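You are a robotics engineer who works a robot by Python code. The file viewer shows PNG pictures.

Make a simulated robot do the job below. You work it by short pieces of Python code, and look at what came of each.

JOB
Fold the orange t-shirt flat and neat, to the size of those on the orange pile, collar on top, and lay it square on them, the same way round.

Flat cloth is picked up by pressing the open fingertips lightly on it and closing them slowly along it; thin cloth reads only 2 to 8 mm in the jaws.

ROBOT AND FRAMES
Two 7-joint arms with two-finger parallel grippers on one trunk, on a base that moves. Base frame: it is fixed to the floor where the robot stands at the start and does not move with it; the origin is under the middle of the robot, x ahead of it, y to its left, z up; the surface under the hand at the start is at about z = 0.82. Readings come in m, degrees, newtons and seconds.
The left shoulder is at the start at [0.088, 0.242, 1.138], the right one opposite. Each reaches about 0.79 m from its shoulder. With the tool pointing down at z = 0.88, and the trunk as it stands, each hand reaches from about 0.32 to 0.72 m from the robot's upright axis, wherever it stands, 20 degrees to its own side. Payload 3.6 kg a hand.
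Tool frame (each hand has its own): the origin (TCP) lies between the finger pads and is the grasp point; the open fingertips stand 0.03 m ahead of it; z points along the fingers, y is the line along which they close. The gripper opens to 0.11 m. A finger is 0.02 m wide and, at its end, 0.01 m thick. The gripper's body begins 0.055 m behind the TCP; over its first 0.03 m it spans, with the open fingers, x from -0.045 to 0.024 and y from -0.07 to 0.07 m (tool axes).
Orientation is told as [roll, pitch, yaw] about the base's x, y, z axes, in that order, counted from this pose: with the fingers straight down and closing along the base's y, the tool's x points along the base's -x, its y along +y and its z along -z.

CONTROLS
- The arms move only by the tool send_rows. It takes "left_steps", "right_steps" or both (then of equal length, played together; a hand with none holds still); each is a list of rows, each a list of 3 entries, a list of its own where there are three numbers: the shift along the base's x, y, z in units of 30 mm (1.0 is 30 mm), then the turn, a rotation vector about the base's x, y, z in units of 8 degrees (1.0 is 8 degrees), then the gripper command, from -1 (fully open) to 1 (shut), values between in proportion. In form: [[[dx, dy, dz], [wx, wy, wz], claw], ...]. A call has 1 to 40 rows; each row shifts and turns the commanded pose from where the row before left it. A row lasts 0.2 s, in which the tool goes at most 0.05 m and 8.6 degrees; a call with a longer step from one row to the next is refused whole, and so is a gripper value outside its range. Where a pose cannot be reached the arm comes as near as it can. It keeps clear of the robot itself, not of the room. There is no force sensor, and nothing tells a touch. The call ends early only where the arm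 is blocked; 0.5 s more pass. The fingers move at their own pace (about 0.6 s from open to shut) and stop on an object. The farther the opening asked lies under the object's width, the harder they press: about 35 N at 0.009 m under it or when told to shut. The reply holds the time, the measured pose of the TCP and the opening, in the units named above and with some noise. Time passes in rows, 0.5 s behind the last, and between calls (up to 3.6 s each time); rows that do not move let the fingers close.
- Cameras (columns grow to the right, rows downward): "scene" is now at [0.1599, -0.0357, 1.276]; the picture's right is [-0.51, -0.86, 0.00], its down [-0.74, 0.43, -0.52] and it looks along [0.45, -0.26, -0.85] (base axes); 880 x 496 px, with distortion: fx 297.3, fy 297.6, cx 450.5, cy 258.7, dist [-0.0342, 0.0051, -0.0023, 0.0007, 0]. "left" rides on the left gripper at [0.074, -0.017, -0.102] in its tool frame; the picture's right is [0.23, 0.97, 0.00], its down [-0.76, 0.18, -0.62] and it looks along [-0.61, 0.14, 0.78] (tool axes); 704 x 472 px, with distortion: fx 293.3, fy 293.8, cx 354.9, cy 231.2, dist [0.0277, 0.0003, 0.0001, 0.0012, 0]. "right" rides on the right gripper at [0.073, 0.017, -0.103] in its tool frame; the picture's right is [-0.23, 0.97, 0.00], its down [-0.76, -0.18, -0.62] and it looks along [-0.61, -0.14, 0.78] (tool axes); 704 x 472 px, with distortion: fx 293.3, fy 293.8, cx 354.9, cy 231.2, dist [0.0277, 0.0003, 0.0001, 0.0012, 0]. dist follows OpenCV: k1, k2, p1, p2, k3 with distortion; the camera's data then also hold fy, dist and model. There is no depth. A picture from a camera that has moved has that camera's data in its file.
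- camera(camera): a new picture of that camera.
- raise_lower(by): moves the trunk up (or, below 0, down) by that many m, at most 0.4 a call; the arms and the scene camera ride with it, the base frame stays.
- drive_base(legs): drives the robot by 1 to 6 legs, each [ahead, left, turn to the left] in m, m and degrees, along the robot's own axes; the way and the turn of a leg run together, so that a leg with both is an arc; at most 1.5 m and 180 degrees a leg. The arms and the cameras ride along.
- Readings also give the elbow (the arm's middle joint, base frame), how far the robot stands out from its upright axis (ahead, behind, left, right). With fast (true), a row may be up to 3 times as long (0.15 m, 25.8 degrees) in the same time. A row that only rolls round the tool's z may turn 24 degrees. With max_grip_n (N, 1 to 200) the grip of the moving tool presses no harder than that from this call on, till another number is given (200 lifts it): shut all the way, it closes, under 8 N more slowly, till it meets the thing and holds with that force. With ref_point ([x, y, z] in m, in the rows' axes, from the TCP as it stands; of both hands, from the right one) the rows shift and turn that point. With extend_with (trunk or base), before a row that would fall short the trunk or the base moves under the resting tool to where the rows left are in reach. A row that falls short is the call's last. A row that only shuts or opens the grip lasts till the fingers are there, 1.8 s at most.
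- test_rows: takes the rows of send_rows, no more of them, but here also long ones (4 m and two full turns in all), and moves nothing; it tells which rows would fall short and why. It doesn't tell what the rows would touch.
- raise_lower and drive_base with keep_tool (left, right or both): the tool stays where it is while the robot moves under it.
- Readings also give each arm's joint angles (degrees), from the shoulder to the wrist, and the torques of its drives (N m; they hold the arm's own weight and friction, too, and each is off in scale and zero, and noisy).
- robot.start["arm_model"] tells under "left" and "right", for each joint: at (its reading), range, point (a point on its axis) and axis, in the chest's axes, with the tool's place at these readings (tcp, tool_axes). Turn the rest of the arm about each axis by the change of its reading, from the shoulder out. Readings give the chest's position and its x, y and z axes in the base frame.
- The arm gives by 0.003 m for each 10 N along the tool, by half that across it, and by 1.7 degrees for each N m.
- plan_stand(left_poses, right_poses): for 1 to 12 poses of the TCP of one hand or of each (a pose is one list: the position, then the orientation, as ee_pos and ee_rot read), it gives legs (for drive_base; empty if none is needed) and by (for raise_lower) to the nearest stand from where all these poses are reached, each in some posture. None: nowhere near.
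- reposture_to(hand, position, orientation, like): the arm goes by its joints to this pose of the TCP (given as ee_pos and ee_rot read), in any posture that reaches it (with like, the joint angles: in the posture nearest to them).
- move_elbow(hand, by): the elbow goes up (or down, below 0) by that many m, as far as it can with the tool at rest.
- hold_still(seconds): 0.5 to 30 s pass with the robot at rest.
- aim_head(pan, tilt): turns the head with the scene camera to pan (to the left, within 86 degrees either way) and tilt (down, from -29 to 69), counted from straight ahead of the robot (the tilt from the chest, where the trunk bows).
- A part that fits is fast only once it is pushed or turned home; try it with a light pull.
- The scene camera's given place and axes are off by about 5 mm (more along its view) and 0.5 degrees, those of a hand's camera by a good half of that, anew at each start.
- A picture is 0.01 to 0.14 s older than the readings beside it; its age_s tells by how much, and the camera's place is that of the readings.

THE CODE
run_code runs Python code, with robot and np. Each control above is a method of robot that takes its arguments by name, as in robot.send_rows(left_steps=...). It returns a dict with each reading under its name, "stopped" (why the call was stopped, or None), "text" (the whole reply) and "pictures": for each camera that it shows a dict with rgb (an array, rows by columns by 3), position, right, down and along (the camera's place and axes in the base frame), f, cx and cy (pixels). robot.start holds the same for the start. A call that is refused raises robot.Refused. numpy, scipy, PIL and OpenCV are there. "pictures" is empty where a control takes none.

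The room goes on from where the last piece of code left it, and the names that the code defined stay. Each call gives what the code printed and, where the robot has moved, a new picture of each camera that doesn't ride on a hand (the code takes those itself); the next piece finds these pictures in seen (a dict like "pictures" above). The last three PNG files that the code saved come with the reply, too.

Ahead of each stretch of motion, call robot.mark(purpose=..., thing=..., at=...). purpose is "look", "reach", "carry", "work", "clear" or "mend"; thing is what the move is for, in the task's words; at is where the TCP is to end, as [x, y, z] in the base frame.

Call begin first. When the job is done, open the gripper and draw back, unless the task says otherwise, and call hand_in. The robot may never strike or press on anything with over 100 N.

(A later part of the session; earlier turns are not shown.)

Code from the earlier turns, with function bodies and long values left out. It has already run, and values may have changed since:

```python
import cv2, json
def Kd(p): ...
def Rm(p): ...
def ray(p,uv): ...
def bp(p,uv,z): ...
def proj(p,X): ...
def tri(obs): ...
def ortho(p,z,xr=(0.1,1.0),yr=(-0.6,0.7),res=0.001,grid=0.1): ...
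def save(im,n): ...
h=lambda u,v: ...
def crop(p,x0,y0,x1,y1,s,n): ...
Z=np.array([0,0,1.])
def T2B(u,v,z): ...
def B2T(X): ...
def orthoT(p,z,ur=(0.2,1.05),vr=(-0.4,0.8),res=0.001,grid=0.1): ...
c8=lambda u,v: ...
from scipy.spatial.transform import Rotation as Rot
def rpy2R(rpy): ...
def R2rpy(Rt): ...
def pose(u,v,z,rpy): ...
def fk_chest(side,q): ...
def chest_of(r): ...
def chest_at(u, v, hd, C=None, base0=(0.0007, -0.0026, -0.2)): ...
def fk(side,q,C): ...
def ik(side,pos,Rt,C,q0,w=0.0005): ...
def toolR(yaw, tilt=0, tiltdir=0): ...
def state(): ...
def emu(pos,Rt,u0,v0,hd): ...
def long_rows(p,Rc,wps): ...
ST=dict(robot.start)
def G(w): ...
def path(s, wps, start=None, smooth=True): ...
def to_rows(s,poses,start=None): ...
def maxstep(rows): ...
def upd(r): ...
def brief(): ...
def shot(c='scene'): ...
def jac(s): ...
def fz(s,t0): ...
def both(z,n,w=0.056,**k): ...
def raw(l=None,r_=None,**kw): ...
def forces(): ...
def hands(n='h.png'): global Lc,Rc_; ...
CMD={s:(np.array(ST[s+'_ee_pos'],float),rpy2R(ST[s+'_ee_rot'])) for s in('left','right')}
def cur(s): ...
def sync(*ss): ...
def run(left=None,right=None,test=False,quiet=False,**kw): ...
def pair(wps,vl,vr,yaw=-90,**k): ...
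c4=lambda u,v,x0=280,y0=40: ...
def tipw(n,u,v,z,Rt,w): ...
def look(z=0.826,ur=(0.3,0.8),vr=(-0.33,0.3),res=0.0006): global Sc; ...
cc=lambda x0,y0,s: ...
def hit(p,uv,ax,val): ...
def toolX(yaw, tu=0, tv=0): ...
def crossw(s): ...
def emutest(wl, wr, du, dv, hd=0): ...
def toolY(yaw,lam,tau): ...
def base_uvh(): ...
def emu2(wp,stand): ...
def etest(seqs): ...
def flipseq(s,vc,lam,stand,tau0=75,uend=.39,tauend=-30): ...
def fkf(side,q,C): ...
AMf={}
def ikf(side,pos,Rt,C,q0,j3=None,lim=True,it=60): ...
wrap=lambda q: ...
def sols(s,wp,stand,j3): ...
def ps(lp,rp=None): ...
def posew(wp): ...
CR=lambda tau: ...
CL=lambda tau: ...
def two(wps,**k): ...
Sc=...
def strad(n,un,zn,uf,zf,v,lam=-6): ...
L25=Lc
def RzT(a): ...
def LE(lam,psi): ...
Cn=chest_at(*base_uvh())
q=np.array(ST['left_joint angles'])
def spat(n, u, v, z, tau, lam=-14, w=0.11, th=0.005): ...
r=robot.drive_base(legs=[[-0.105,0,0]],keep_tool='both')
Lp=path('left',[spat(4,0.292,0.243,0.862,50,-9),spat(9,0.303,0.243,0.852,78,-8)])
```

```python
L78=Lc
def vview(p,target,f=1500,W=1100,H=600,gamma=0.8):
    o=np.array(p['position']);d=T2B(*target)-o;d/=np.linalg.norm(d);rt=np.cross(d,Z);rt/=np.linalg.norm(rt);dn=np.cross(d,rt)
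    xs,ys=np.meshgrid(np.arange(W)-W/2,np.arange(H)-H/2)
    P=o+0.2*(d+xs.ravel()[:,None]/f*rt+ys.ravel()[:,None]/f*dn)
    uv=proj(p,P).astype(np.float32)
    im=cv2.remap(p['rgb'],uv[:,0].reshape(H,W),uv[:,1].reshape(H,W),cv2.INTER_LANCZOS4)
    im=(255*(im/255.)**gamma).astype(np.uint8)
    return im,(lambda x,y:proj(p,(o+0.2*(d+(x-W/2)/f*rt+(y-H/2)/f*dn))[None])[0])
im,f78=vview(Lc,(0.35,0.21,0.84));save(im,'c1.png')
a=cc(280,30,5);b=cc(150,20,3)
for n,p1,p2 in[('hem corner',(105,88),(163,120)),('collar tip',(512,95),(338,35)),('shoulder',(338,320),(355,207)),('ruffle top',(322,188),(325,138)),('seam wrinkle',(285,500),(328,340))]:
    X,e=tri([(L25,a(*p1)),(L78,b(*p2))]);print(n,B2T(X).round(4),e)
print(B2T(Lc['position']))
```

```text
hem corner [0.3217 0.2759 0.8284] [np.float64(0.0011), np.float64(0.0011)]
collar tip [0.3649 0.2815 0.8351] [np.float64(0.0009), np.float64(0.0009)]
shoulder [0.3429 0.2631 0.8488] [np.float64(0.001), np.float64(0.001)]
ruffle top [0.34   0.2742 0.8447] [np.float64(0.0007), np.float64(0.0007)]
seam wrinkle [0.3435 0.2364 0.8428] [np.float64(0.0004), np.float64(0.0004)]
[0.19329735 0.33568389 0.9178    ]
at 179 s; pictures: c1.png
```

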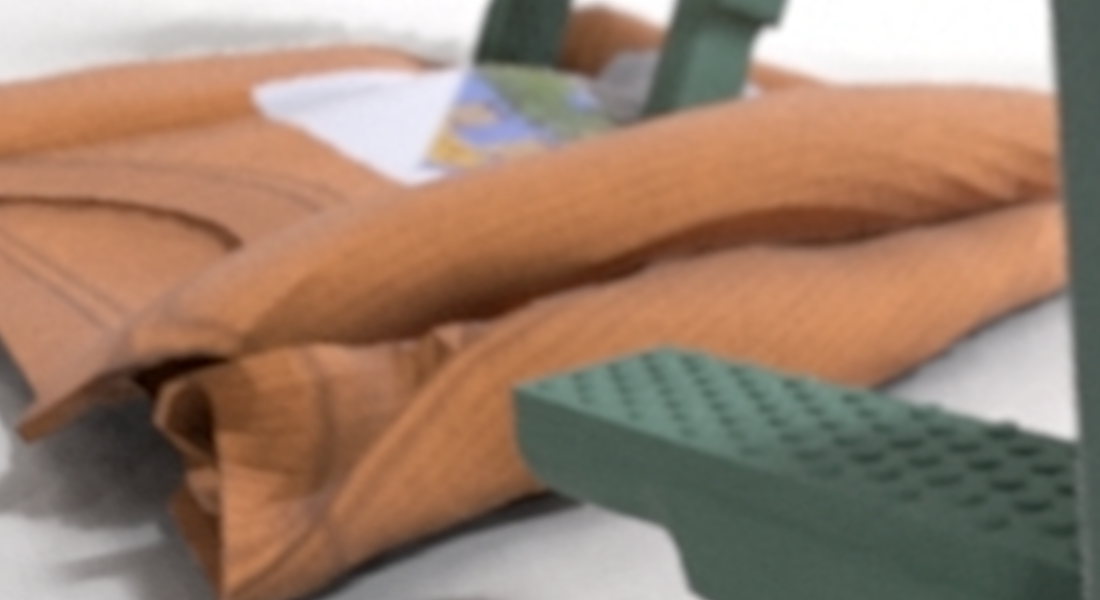

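```python
import os,glob
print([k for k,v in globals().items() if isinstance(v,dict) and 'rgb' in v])
print(sorted([(round(os.path.getmtime(f))%100000,f) for f in glob.glob('*.png')]))
p0=robot.start['pictures']['scene']
save(orthoT(p0,0.823,(0.27,0.96),(-0.36,0.70),0.001,0.05),'o0.png')
im,f78=vview(Lc,(0.34,0.27,0.84),f=3500,W=800,H=700,gamma=0.65);save(im,'c1.png')
```

```text
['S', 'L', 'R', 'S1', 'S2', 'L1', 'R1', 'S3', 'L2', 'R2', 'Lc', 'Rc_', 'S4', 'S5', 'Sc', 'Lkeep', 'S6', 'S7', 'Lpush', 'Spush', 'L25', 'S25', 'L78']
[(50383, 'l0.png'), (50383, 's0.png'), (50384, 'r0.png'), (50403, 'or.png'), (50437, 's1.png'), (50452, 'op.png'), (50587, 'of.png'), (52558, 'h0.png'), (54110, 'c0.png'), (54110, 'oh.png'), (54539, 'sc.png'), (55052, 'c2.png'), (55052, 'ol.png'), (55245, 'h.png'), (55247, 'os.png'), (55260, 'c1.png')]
at 179 s; pictures: o0.png, c1.png
```

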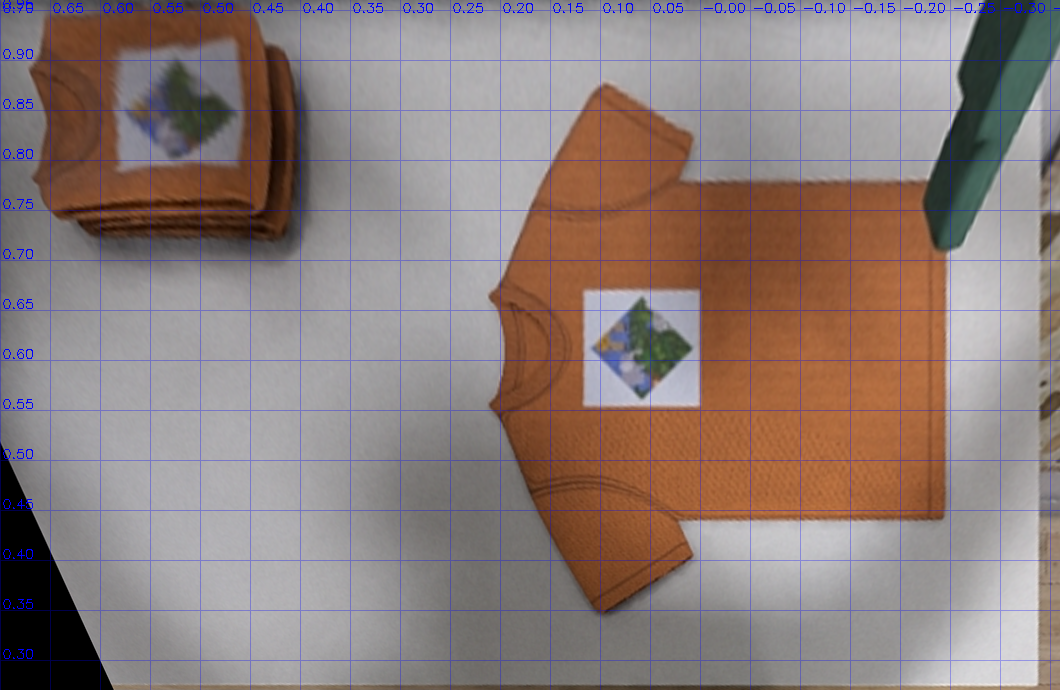

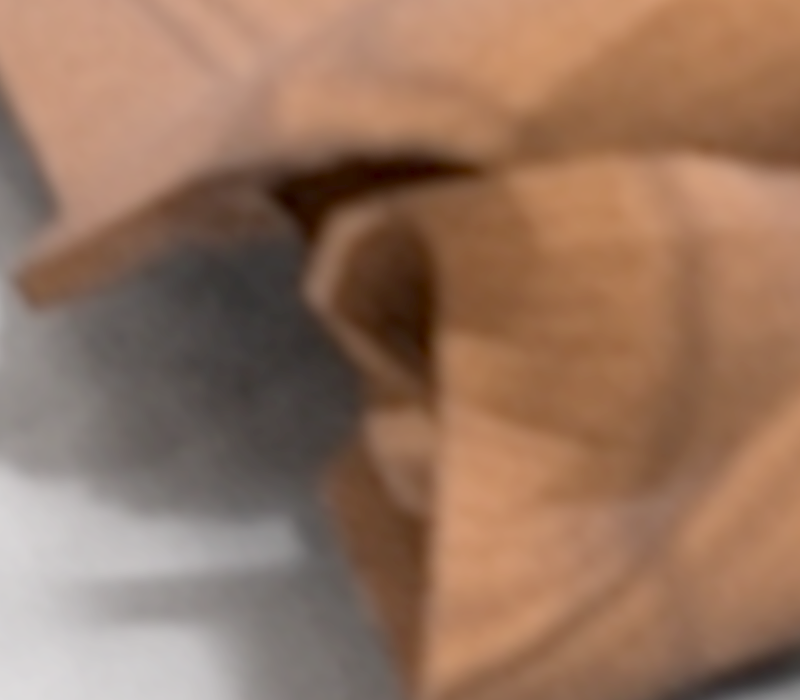

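```python
T0={s:np.array(ST[s+'_joint torques']) for s in('left','right')}
Lp=path('left',[spat(3,0.322,0.249,0.840,76,-7),spat(6,0.342,0.25,0.8365,74,-6),spat(10,0.368,0.251,0.8345,74,-6)])
if run(Lp,test=True):
    robot.mark(purpose='mend',thing='orange t-shirt: tuck in the lower side panel',at=Lp[-1][0].tolist())
    run(Lp);forces()
    look(0.835,(0.25,0.60),(0.0,0.35),0.0005)
    im,f=vview(Lc,(0.36,0.225,0.84),f=1200);save(im,'c1.png')
```

```text
{'left_steps': (0.0103, 0.91)} every row is in reach
left uvz [0.3563 0.2546 0.9004] rpy [73.9, -1.7, -111.4] w 0.1096 q [75.0, 35.9, -100.4, 122.3, 14.1, -100.0, 40.2] elb [0.158 0.557 1.015]
right uvz [0.4543 0.0946 0.8646] rpy [-0.2, -19.9, 74.4] w 0.052 q [79.8, 10.5, -63.5, 53.0, 106.4, -98.9, -24.4] elb [ 0.203 -0.117  1.038]
t 181.0 stopped None
[([0.3563, 0.2546, 0.9004], -2.9, 0.1096), ([0.4543, 0.0946, 0.8646], -0.1, 0.052)] 181.0
at 181 s; pictures: scene, h.png, os.png, c1.png
```

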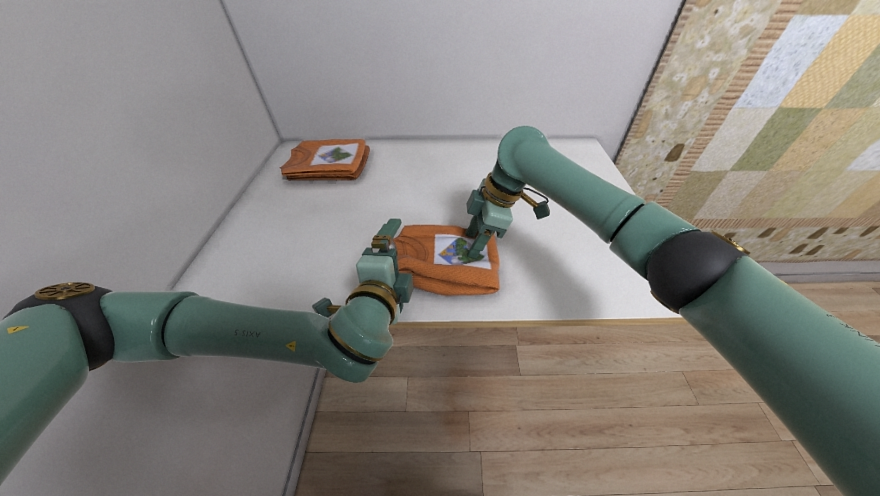

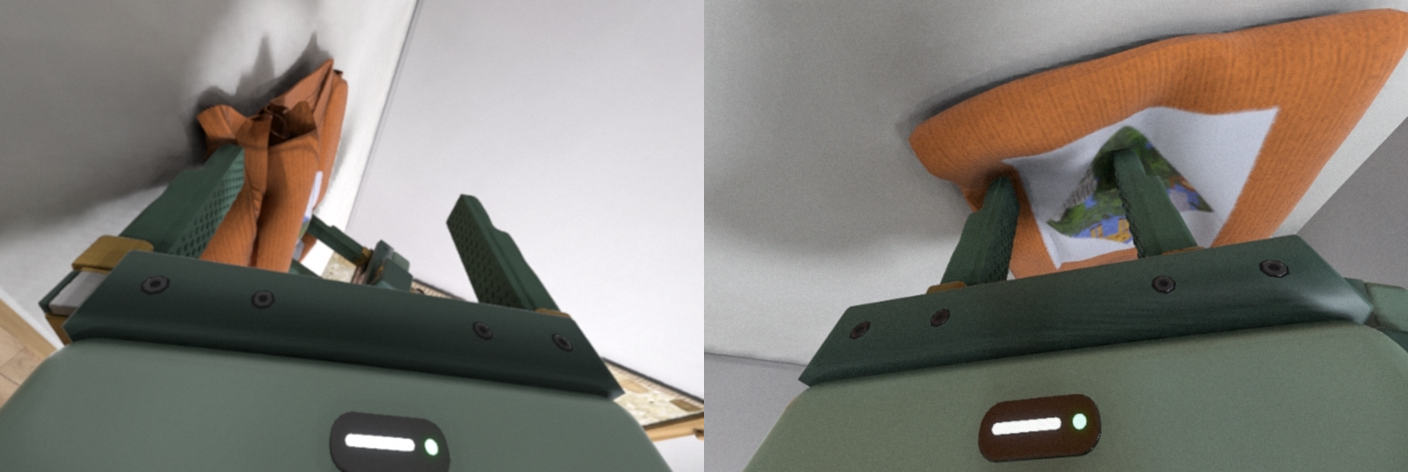

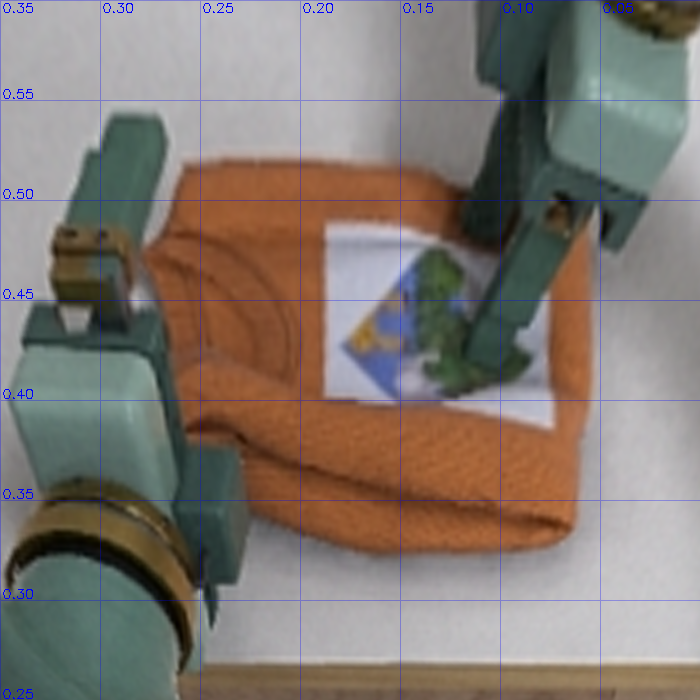

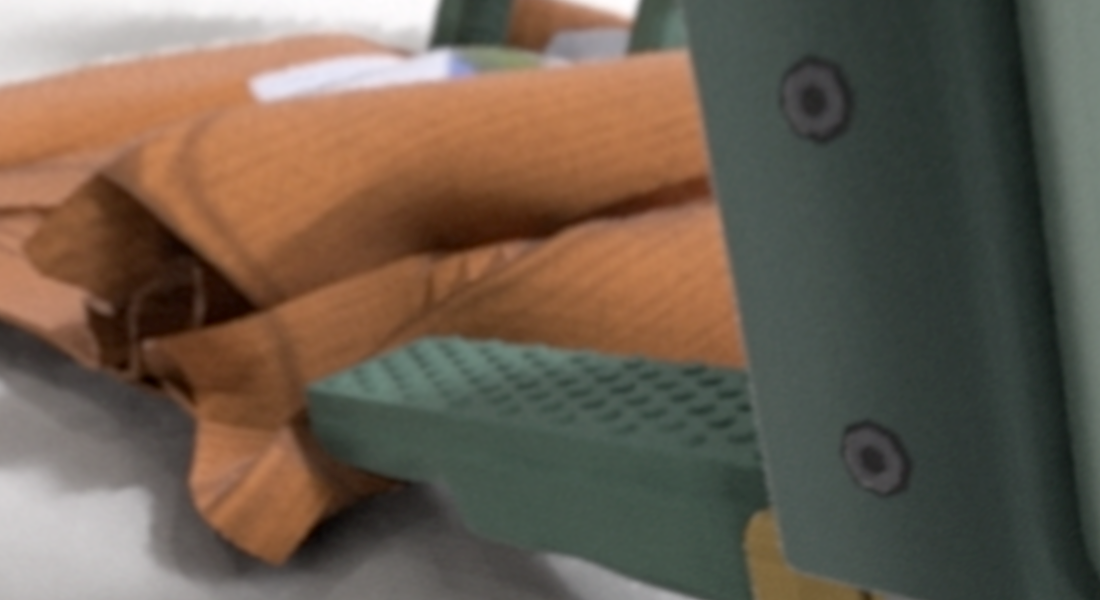

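```python
for xy in[(300,92),(450,72),(600,58),(680,52)]:
    print('top',[hit(Lc,f(*xy),0,uu).round(3) for uu in(0.365,0.38)])
for xy in[(280,305),(450,250),(600,215),(700,195)]:
    print('groove',[hit(Lc,f(*xy),0,uu).round(3) for uu in(0.35,0.365)])
save(orthoT(Sc,0.85,(0.27,0.54),(0.03,0.31),0.0003,0.02),'o1.png')
save(orthoT(Sc,0.87,(0.27,0.54),(0.03,0.31),0.0003,0.02),'o2.png')
```

```text
top [array([0.365, 0.261, 0.876]), array([0.38 , 0.249, 0.871])]
top [array([0.365, 0.238, 0.874]), array([0.38 , 0.223, 0.869])]
top [array([0.365, 0.208, 0.87 ]), array([0.38 , 0.189, 0.865])]
top [array([0.365, 0.189, 0.868]), array([0.38 , 0.167, 0.862])]
groove [array([0.35 , 0.277, 0.86 ]), array([0.365, 0.266, 0.852])]
groove [array([0.35 , 0.254, 0.859]), array([0.365, 0.239, 0.851])]
groove [array([0.35 , 0.227, 0.856]), array([0.365, 0.208, 0.847])]
groove [array([0.35 , 0.204, 0.852]), array([0.365, 0.181, 0.843])]
at 181 s; pictures: o1.png, o2.png
```

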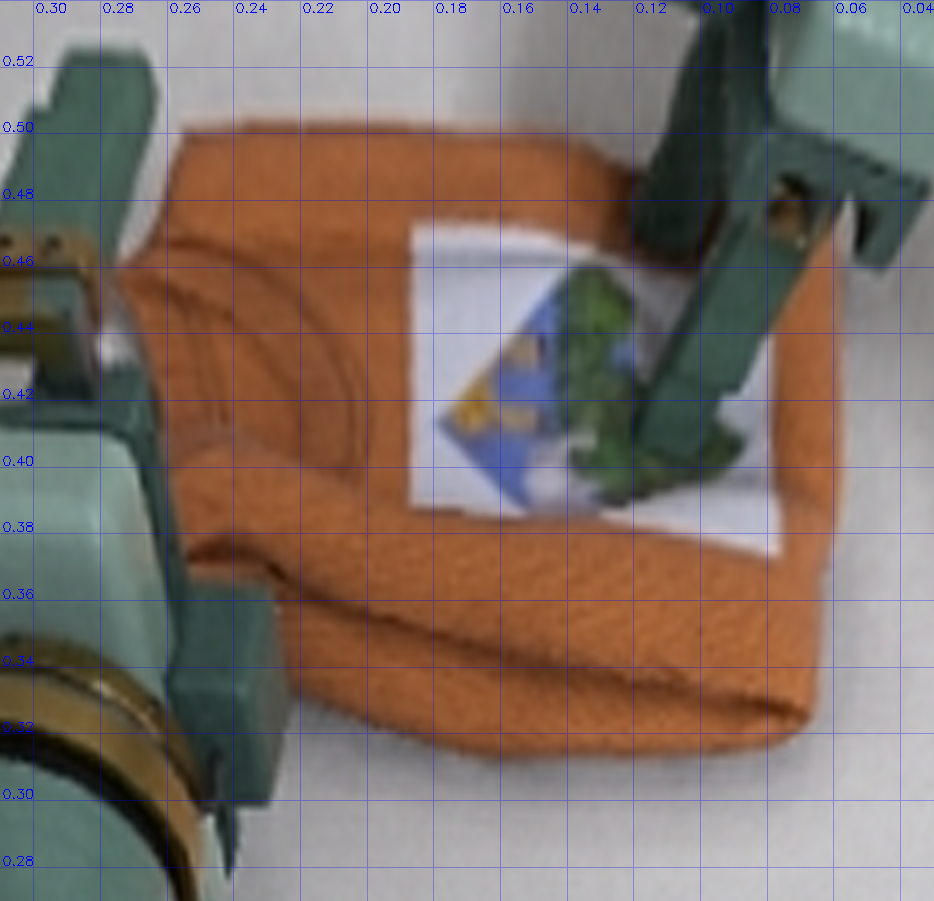

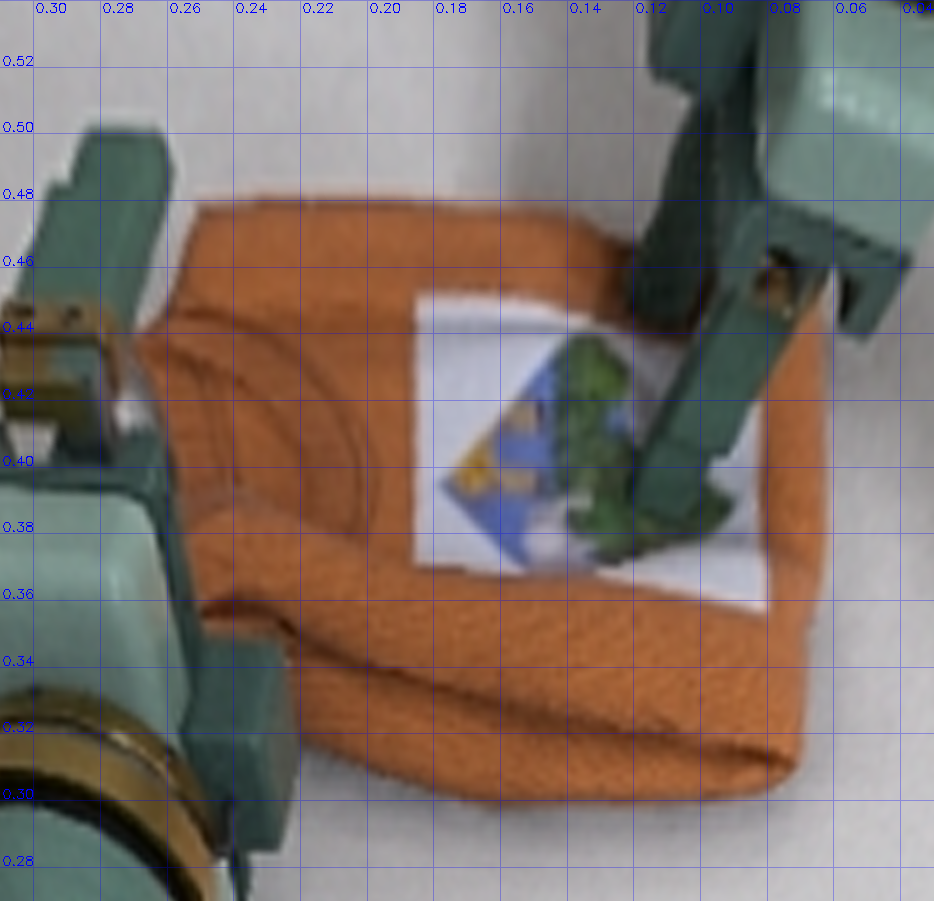

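```python
RP=toolY(-270,28,33)
Rp=path('right',[tipw(2,0.452,0.107,0.862,toolY(-270,21,3),0.052),tipw(6,0.375,0.158,0.897,toolY(-270,26,24),0.048),tipw(9,0.349,0.174,0.881,RP,0.046),tipw(12,0.363,0.185,0.860,RP,0.046)])
if run(None,Rp,test=True):
    robot.mark(purpose='mend',thing='orange t-shirt: lift the upper half\'s edge',at=Rp[-1][0].tolist())
    run(None,Rp)
    look(0.85,(0.25,0.60),(0.0,0.35),0.0005)
    im,f=vview(Lc,(0.36,0.225,0.85),f=1200);save(im,'c1.png')
```

```text
{'right_steps': (0.0332, 6.41)} every row is in reach
left uvz [0.3563 0.2546 0.9003] rpy [73.9, -1.7, -111.4] w 0.1096 q [75.0, 35.9, -100.4, 122.3, 14.1, -100.0, 40.2] elb [0.158 0.557 1.015]
right uvz [0.3486 0.1712 0.8818] rpy [-36.3, -23.1, 90.7] w 0.046 q [64.5, 23.0, -68.8, 107.8, 60.4, -79.2, -0.4] elb [ 0.153 -0.183  0.969]
t 184.2 stopped None
at 184 s; pictures: scene, h.png, os.png, c1.png
```

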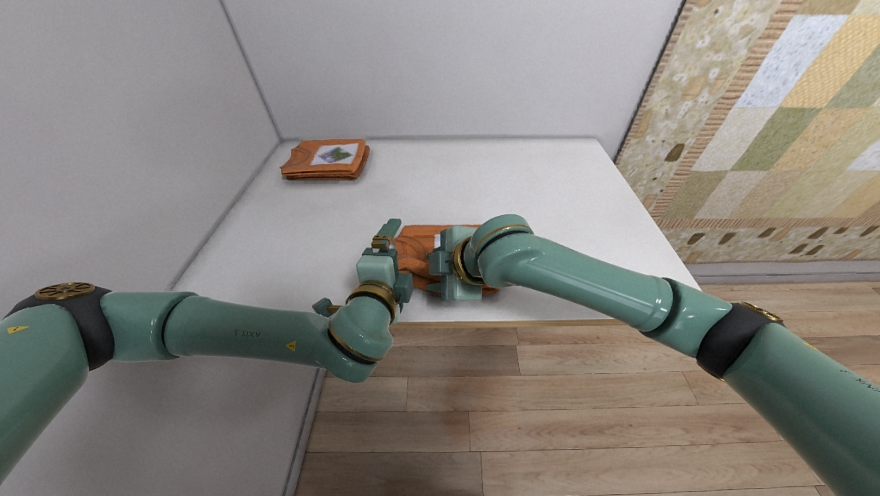

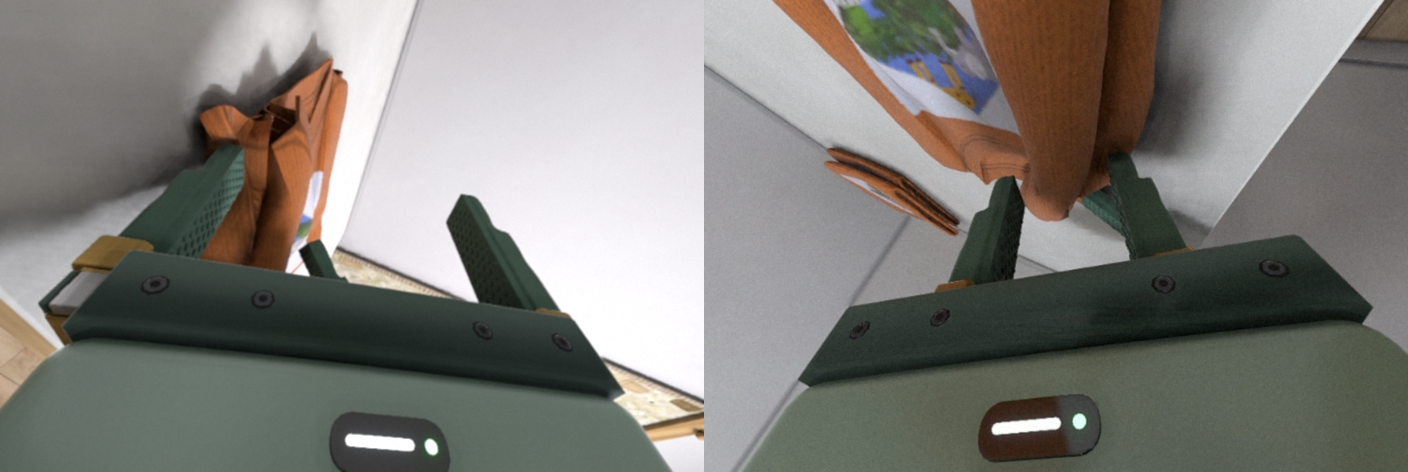

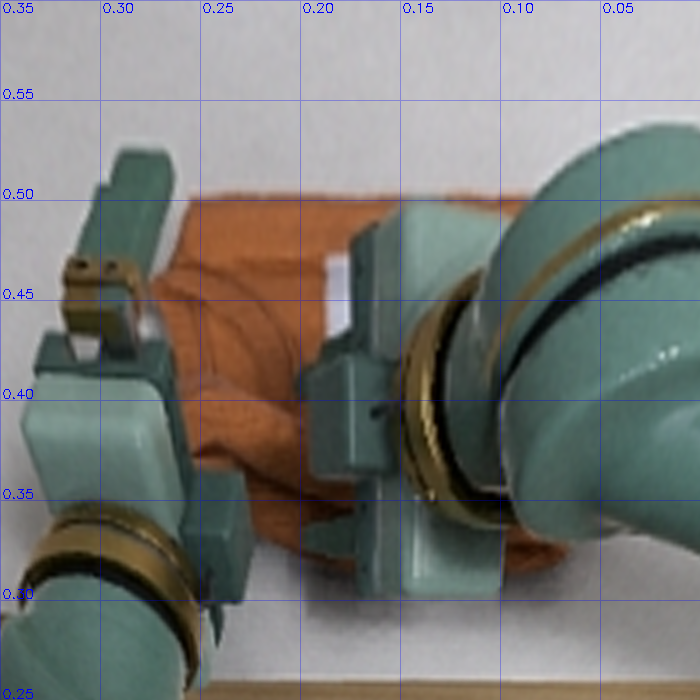

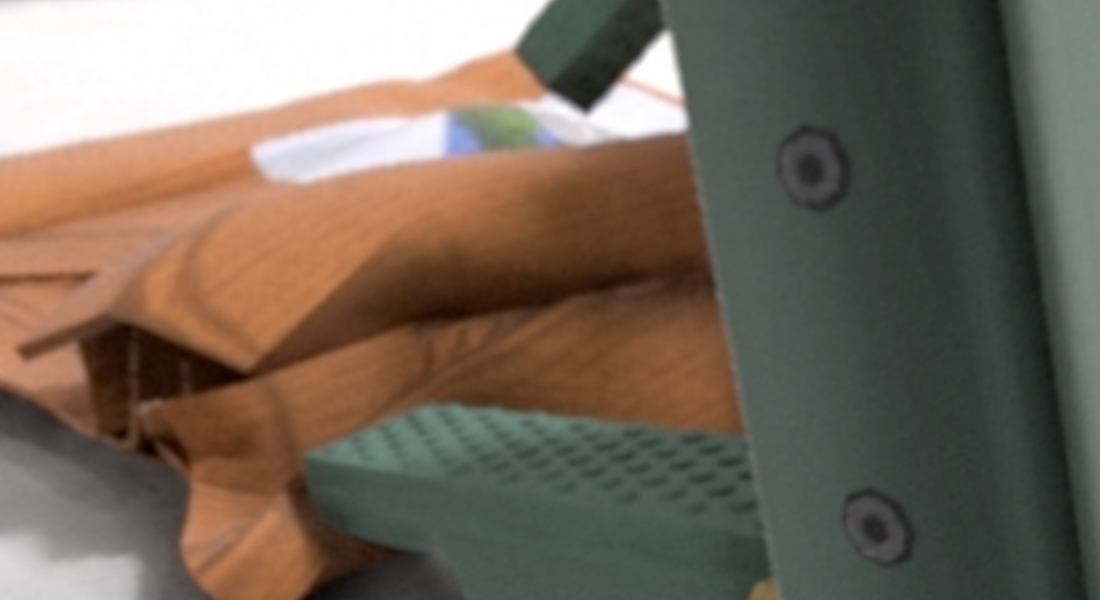

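```python
im,f2=vview(Rc_,(0.36,0.185,0.855),f=1500,W=1000,H=700,gamma=0.7);save(im,'c1.png')
print(B2T(Rc_['position']))
for xy in[(400,300)]: pass
X=T2B(0.363,0.185,0.860)
print(proj(Rc_,np.array([X,X+0.023*RP[:,1],X-0.023*RP[:,1]])))
```

```text
[0.30317791 0.05726689 0.9195    ]
[[353.96396552 186.87512632]
 [398.38438556 177.7041648 ]
 [311.47399063 195.5970766 ]]
at 184 s; pictures: c1.png
```

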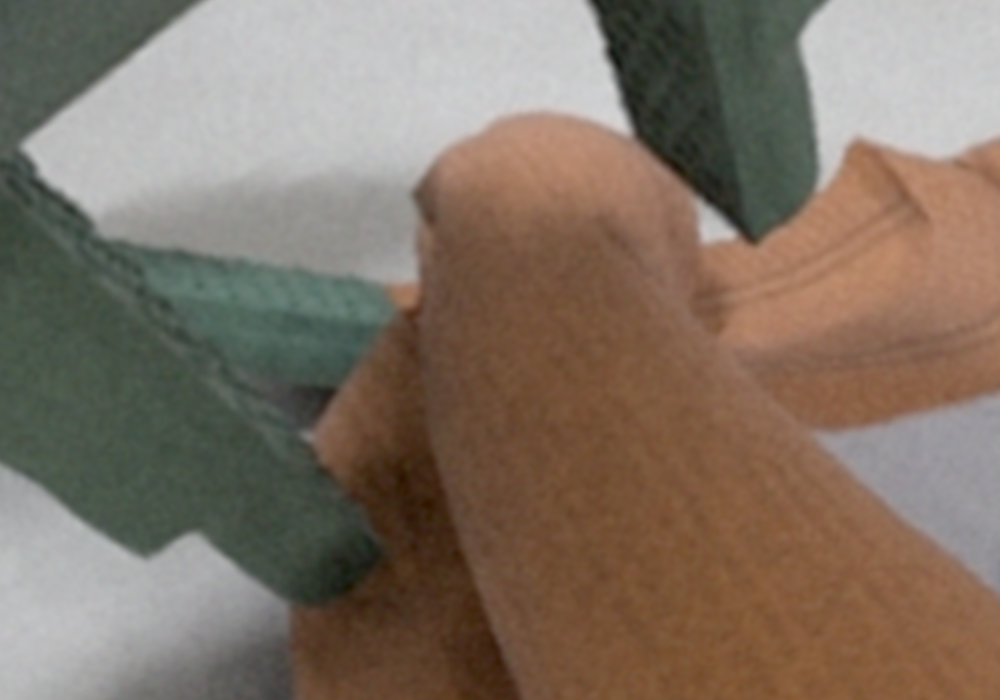

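```python
Rp=path('right',[tipw(3,0.3655,0.186,0.8585,RP,0.026),tipw(7,0.369,0.188,0.857,RP,0.0),tipw(8,0.369,0.188,0.857,RP,0.0)],smooth=False)
robot.mark(purpose='mend',thing='orange t-shirt: lift the upper half\'s edge',at=tipw(0,0.366,0.186,0.897,RP,0)[1].tolist())
run(None,Rp)
if ST['right_width']>0.002:
    Rp=path('right',[tipw(6,0.364,0.186,0.897,toolY(-270,28,40),0.0)])
    run(None,Rp)
look(0.85,(0.25,0.60),(0.0,0.35),0.0005)
im,f=vview(Lc,(0.36,0.225,0.85),f=1200);im2,f2=vview(Rc_,(0.36,0.185,0.865),f=1000,W=1100,H=600,gamma=0.7);save(np.vstack([im,im2]),'c1.png')
```

```text
left uvz [0.3564 0.2547 0.9003] rpy [73.9, -1.7, -111.4] w 0.1096 q [75.0, 35.9, -100.4, 122.3, 14.1, -100.0, 40.2] elb [0.158 0.557 1.015]
right uvz [0.3558 0.1735 0.8786] rpy [-36.2, -23.1, 90.6] w 0.0076 q [64.7, 22.2, -68.8, 105.7, 60.5, -78.1, -1.8] elb [ 0.155 -0.178  0.969]
t 186.0 stopped None
left uvz [0.3564 0.2547 0.9002] rpy [73.9, -1.7, -111.4] w 0.1096 q [75.0, 35.9, -100.4, 122.3, 14.1, -100.0, 40.2] elb [0.158 0.557 1.015]
right uvz [0.3481 0.172  0.9173] rpy [-43.5, -21.2, 93.4] w 0.0074 q [65.7, 23.5, -67.9, 113.0, 56.0, -81.8, 2.2] elb [ 0.156 -0.185  0.975]
t 187.6 stopped None
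at 188 s; pictures: scene, h.png, os.png, c1.png
```

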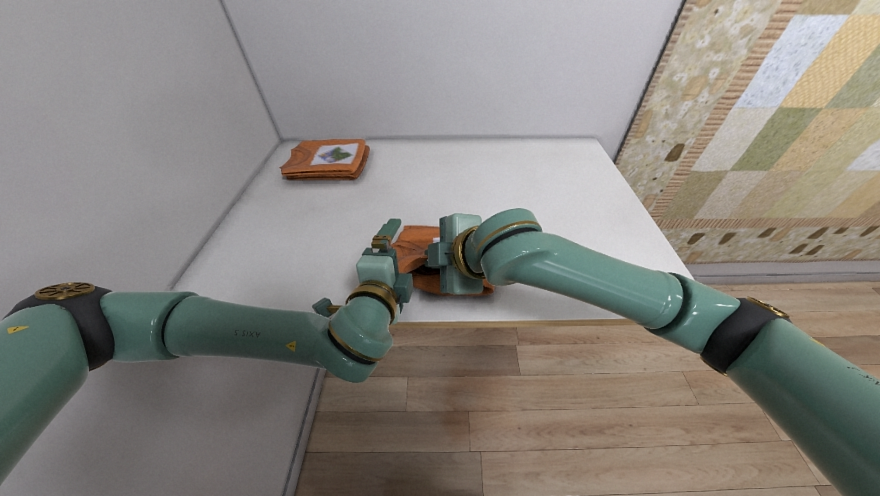

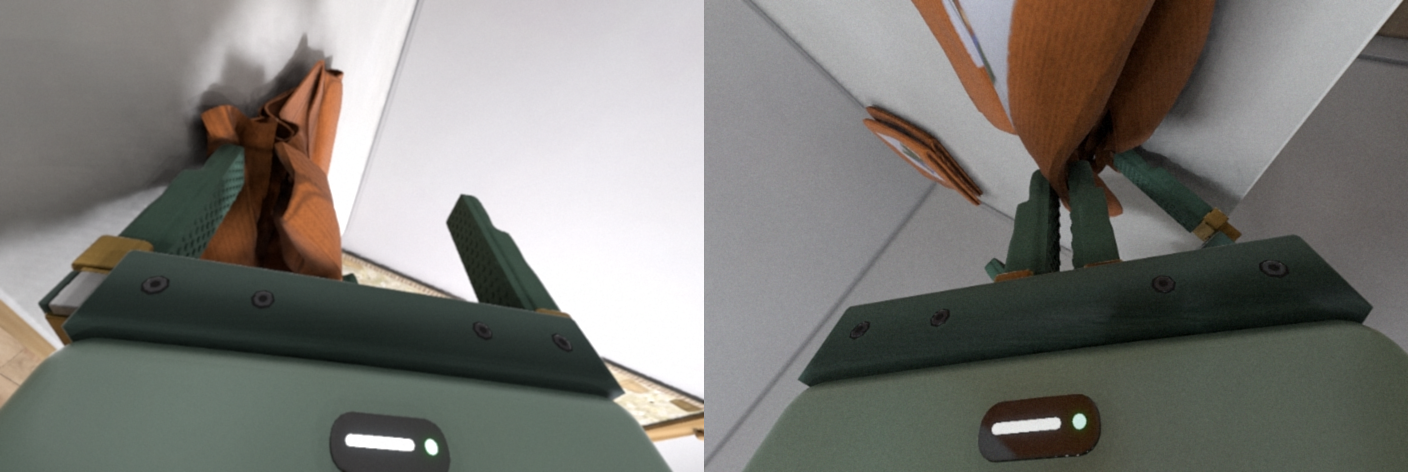

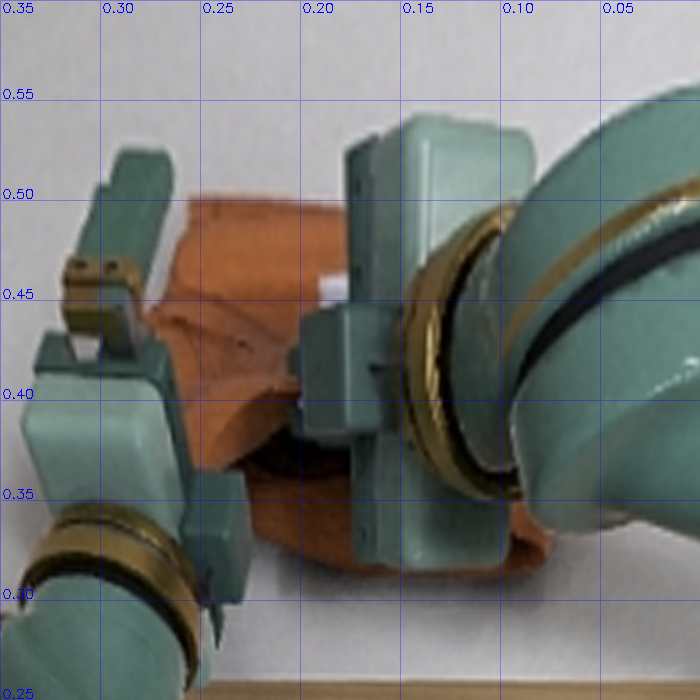

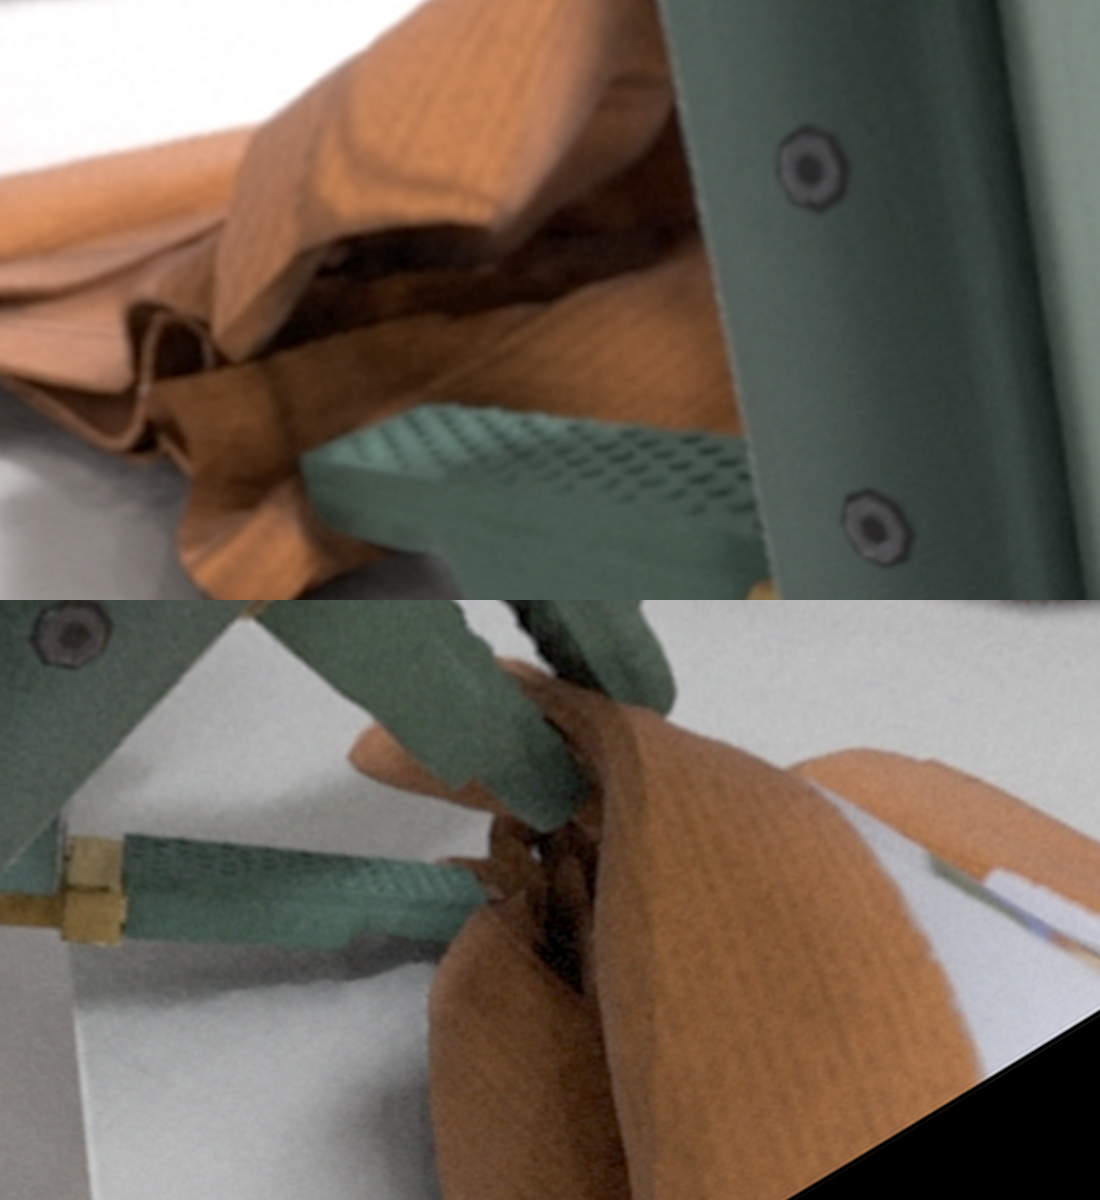

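```python
T0={s:np.array(ST[s+'_joint torques']) for s in('left','right')}
Lp=path('left',[spat(2,0.369,0.251,0.8305,72,-6),spat(8,0.340,0.252,0.8300,72,-6)])
robot.mark(purpose='mend',thing='orange t-shirt: flatten the lower half',at=Lp[-1][0].tolist())
run(Lp);forces()
def views():
    global f,f2
    look(0.84,(0.25,0.60),(0.0,0.35),0.0005)
    im,f=vview(Lc,(0.36,0.235,0.85),f=1200,gamma=0.7);im2,f2=vview(Rc_,(0.35,0.2,0.85),f=1000,W=1100,H=600,gamma=0.7);save(np.vstack([im,im2]),'c1.png')
views()
```

```text
left uvz [0.3308 0.2552 0.8961] rpy [72.1, -1.8, -111.3] w 0.1096 q [73.0, 36.5, -100.5, 126.6, 16.1, -104.9, 41.5] elb [0.153 0.561 1.007]
right uvz [0.3481 0.1719 0.917 ] rpy [-43.5, -21.3, 93.4] w 0.0074 q [65.7, 23.5, -67.9, 113.0, 56.1, -81.9, 2.2] elb [ 0.156 -0.185  0.975]
t 189.8 stopped None
[([0.3308, 0.2552, 0.8961], 1.1, 0.1096), ([0.3481, 0.1719, 0.917], -1.1, 0.0074)] 189.8
at 190 s; pictures: scene, h.png, os.png, c1.png
```

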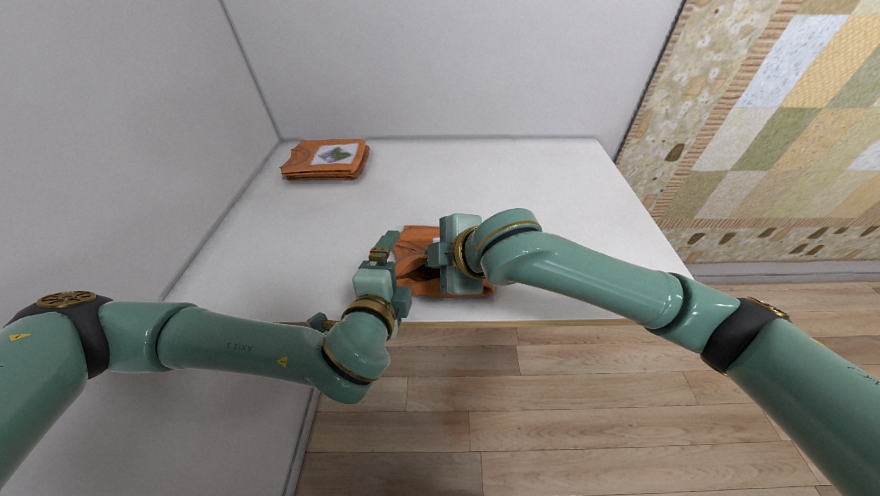

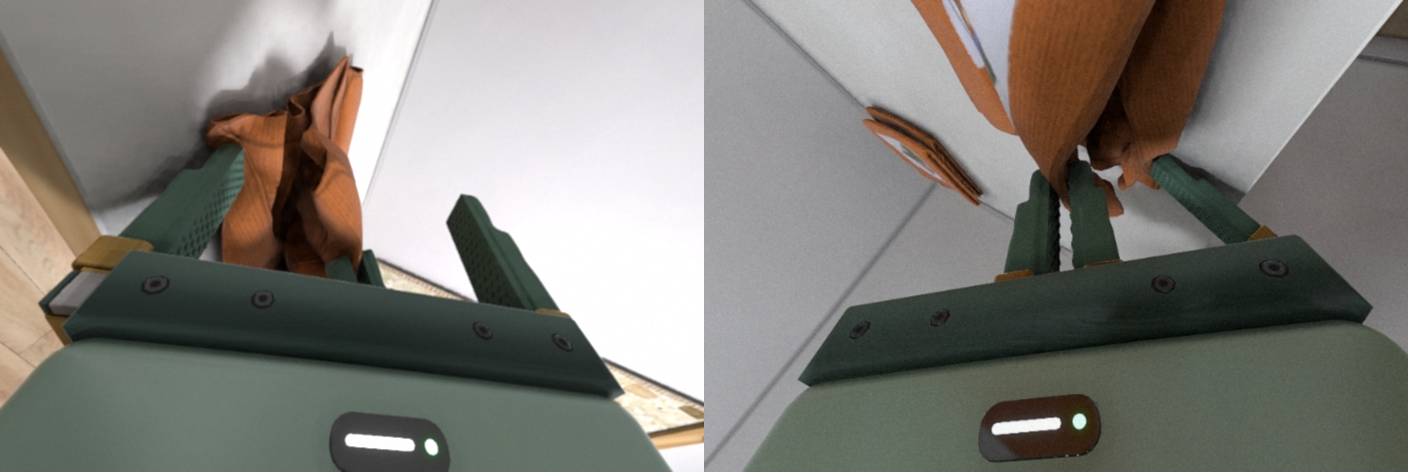

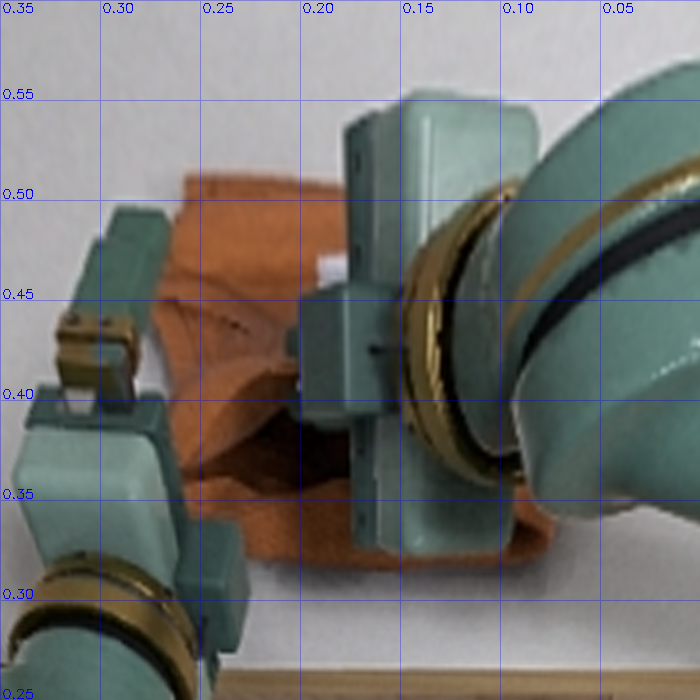

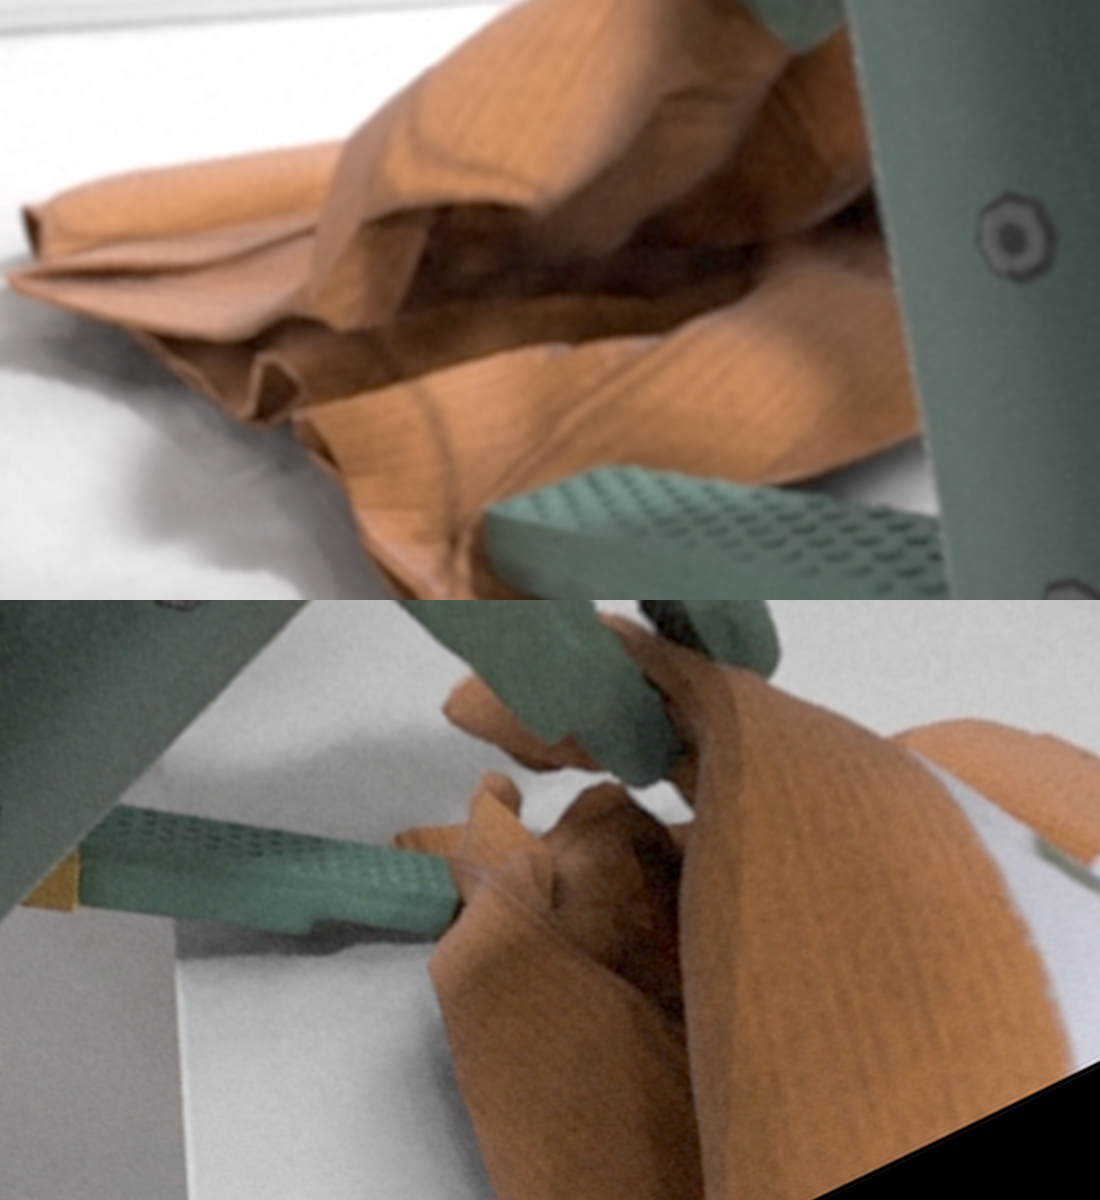

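```python
Lp=path('left',[spat(2,0.336,0.251,0.843,73,-6),spat(4,0.352,0.25,0.851,74,-6),spat(6,0.366,0.25,0.843,74,-6),spat(8,0.369,0.25,0.833,74,-6)])
Rp=path('right',[tipw(4,0.362,0.186,0.903,toolY(-270,28,44),0.0),tipw(8,0.352,0.186,0.898,toolY(-270,27,48),0.0)])
if run(Lp,Rp,test=True):
    robot.mark(purpose='mend',thing='orange t-shirt: lay the lower side panel flat',at=Lp[-1][0].tolist())
    run(Lp,Rp);forces();views()
```

```text
{'left_steps': (0.0096, 0.62), 'right_steps': (0.0044, 1.35)} every row is in reach
left uvz [0.357  0.2533 0.899 ] rpy [74.2, -1.7, -111.4] w 0.1094 q [75.3, 35.5, -101.1, 121.8, 13.8, -100.0, 40.9] elb [0.16  0.555 1.016]
right uvz [0.3325 0.1723 0.9157] rpy [-51.5, -17.8, 95.2] w 0.0074 q [61.7, 24.1, -69.9, 118.5, 43.0, -83.1, 5.2] elb [ 0.143 -0.188  0.958]
t 191.9 stopped None
[([0.357, 0.2533, 0.899], 1.2, 0.1094), ([0.3325, 0.1723, 0.9157], 0.9, 0.0074)] 191.9
at 192 s; pictures: scene, h.png, os.png, c1.png
```

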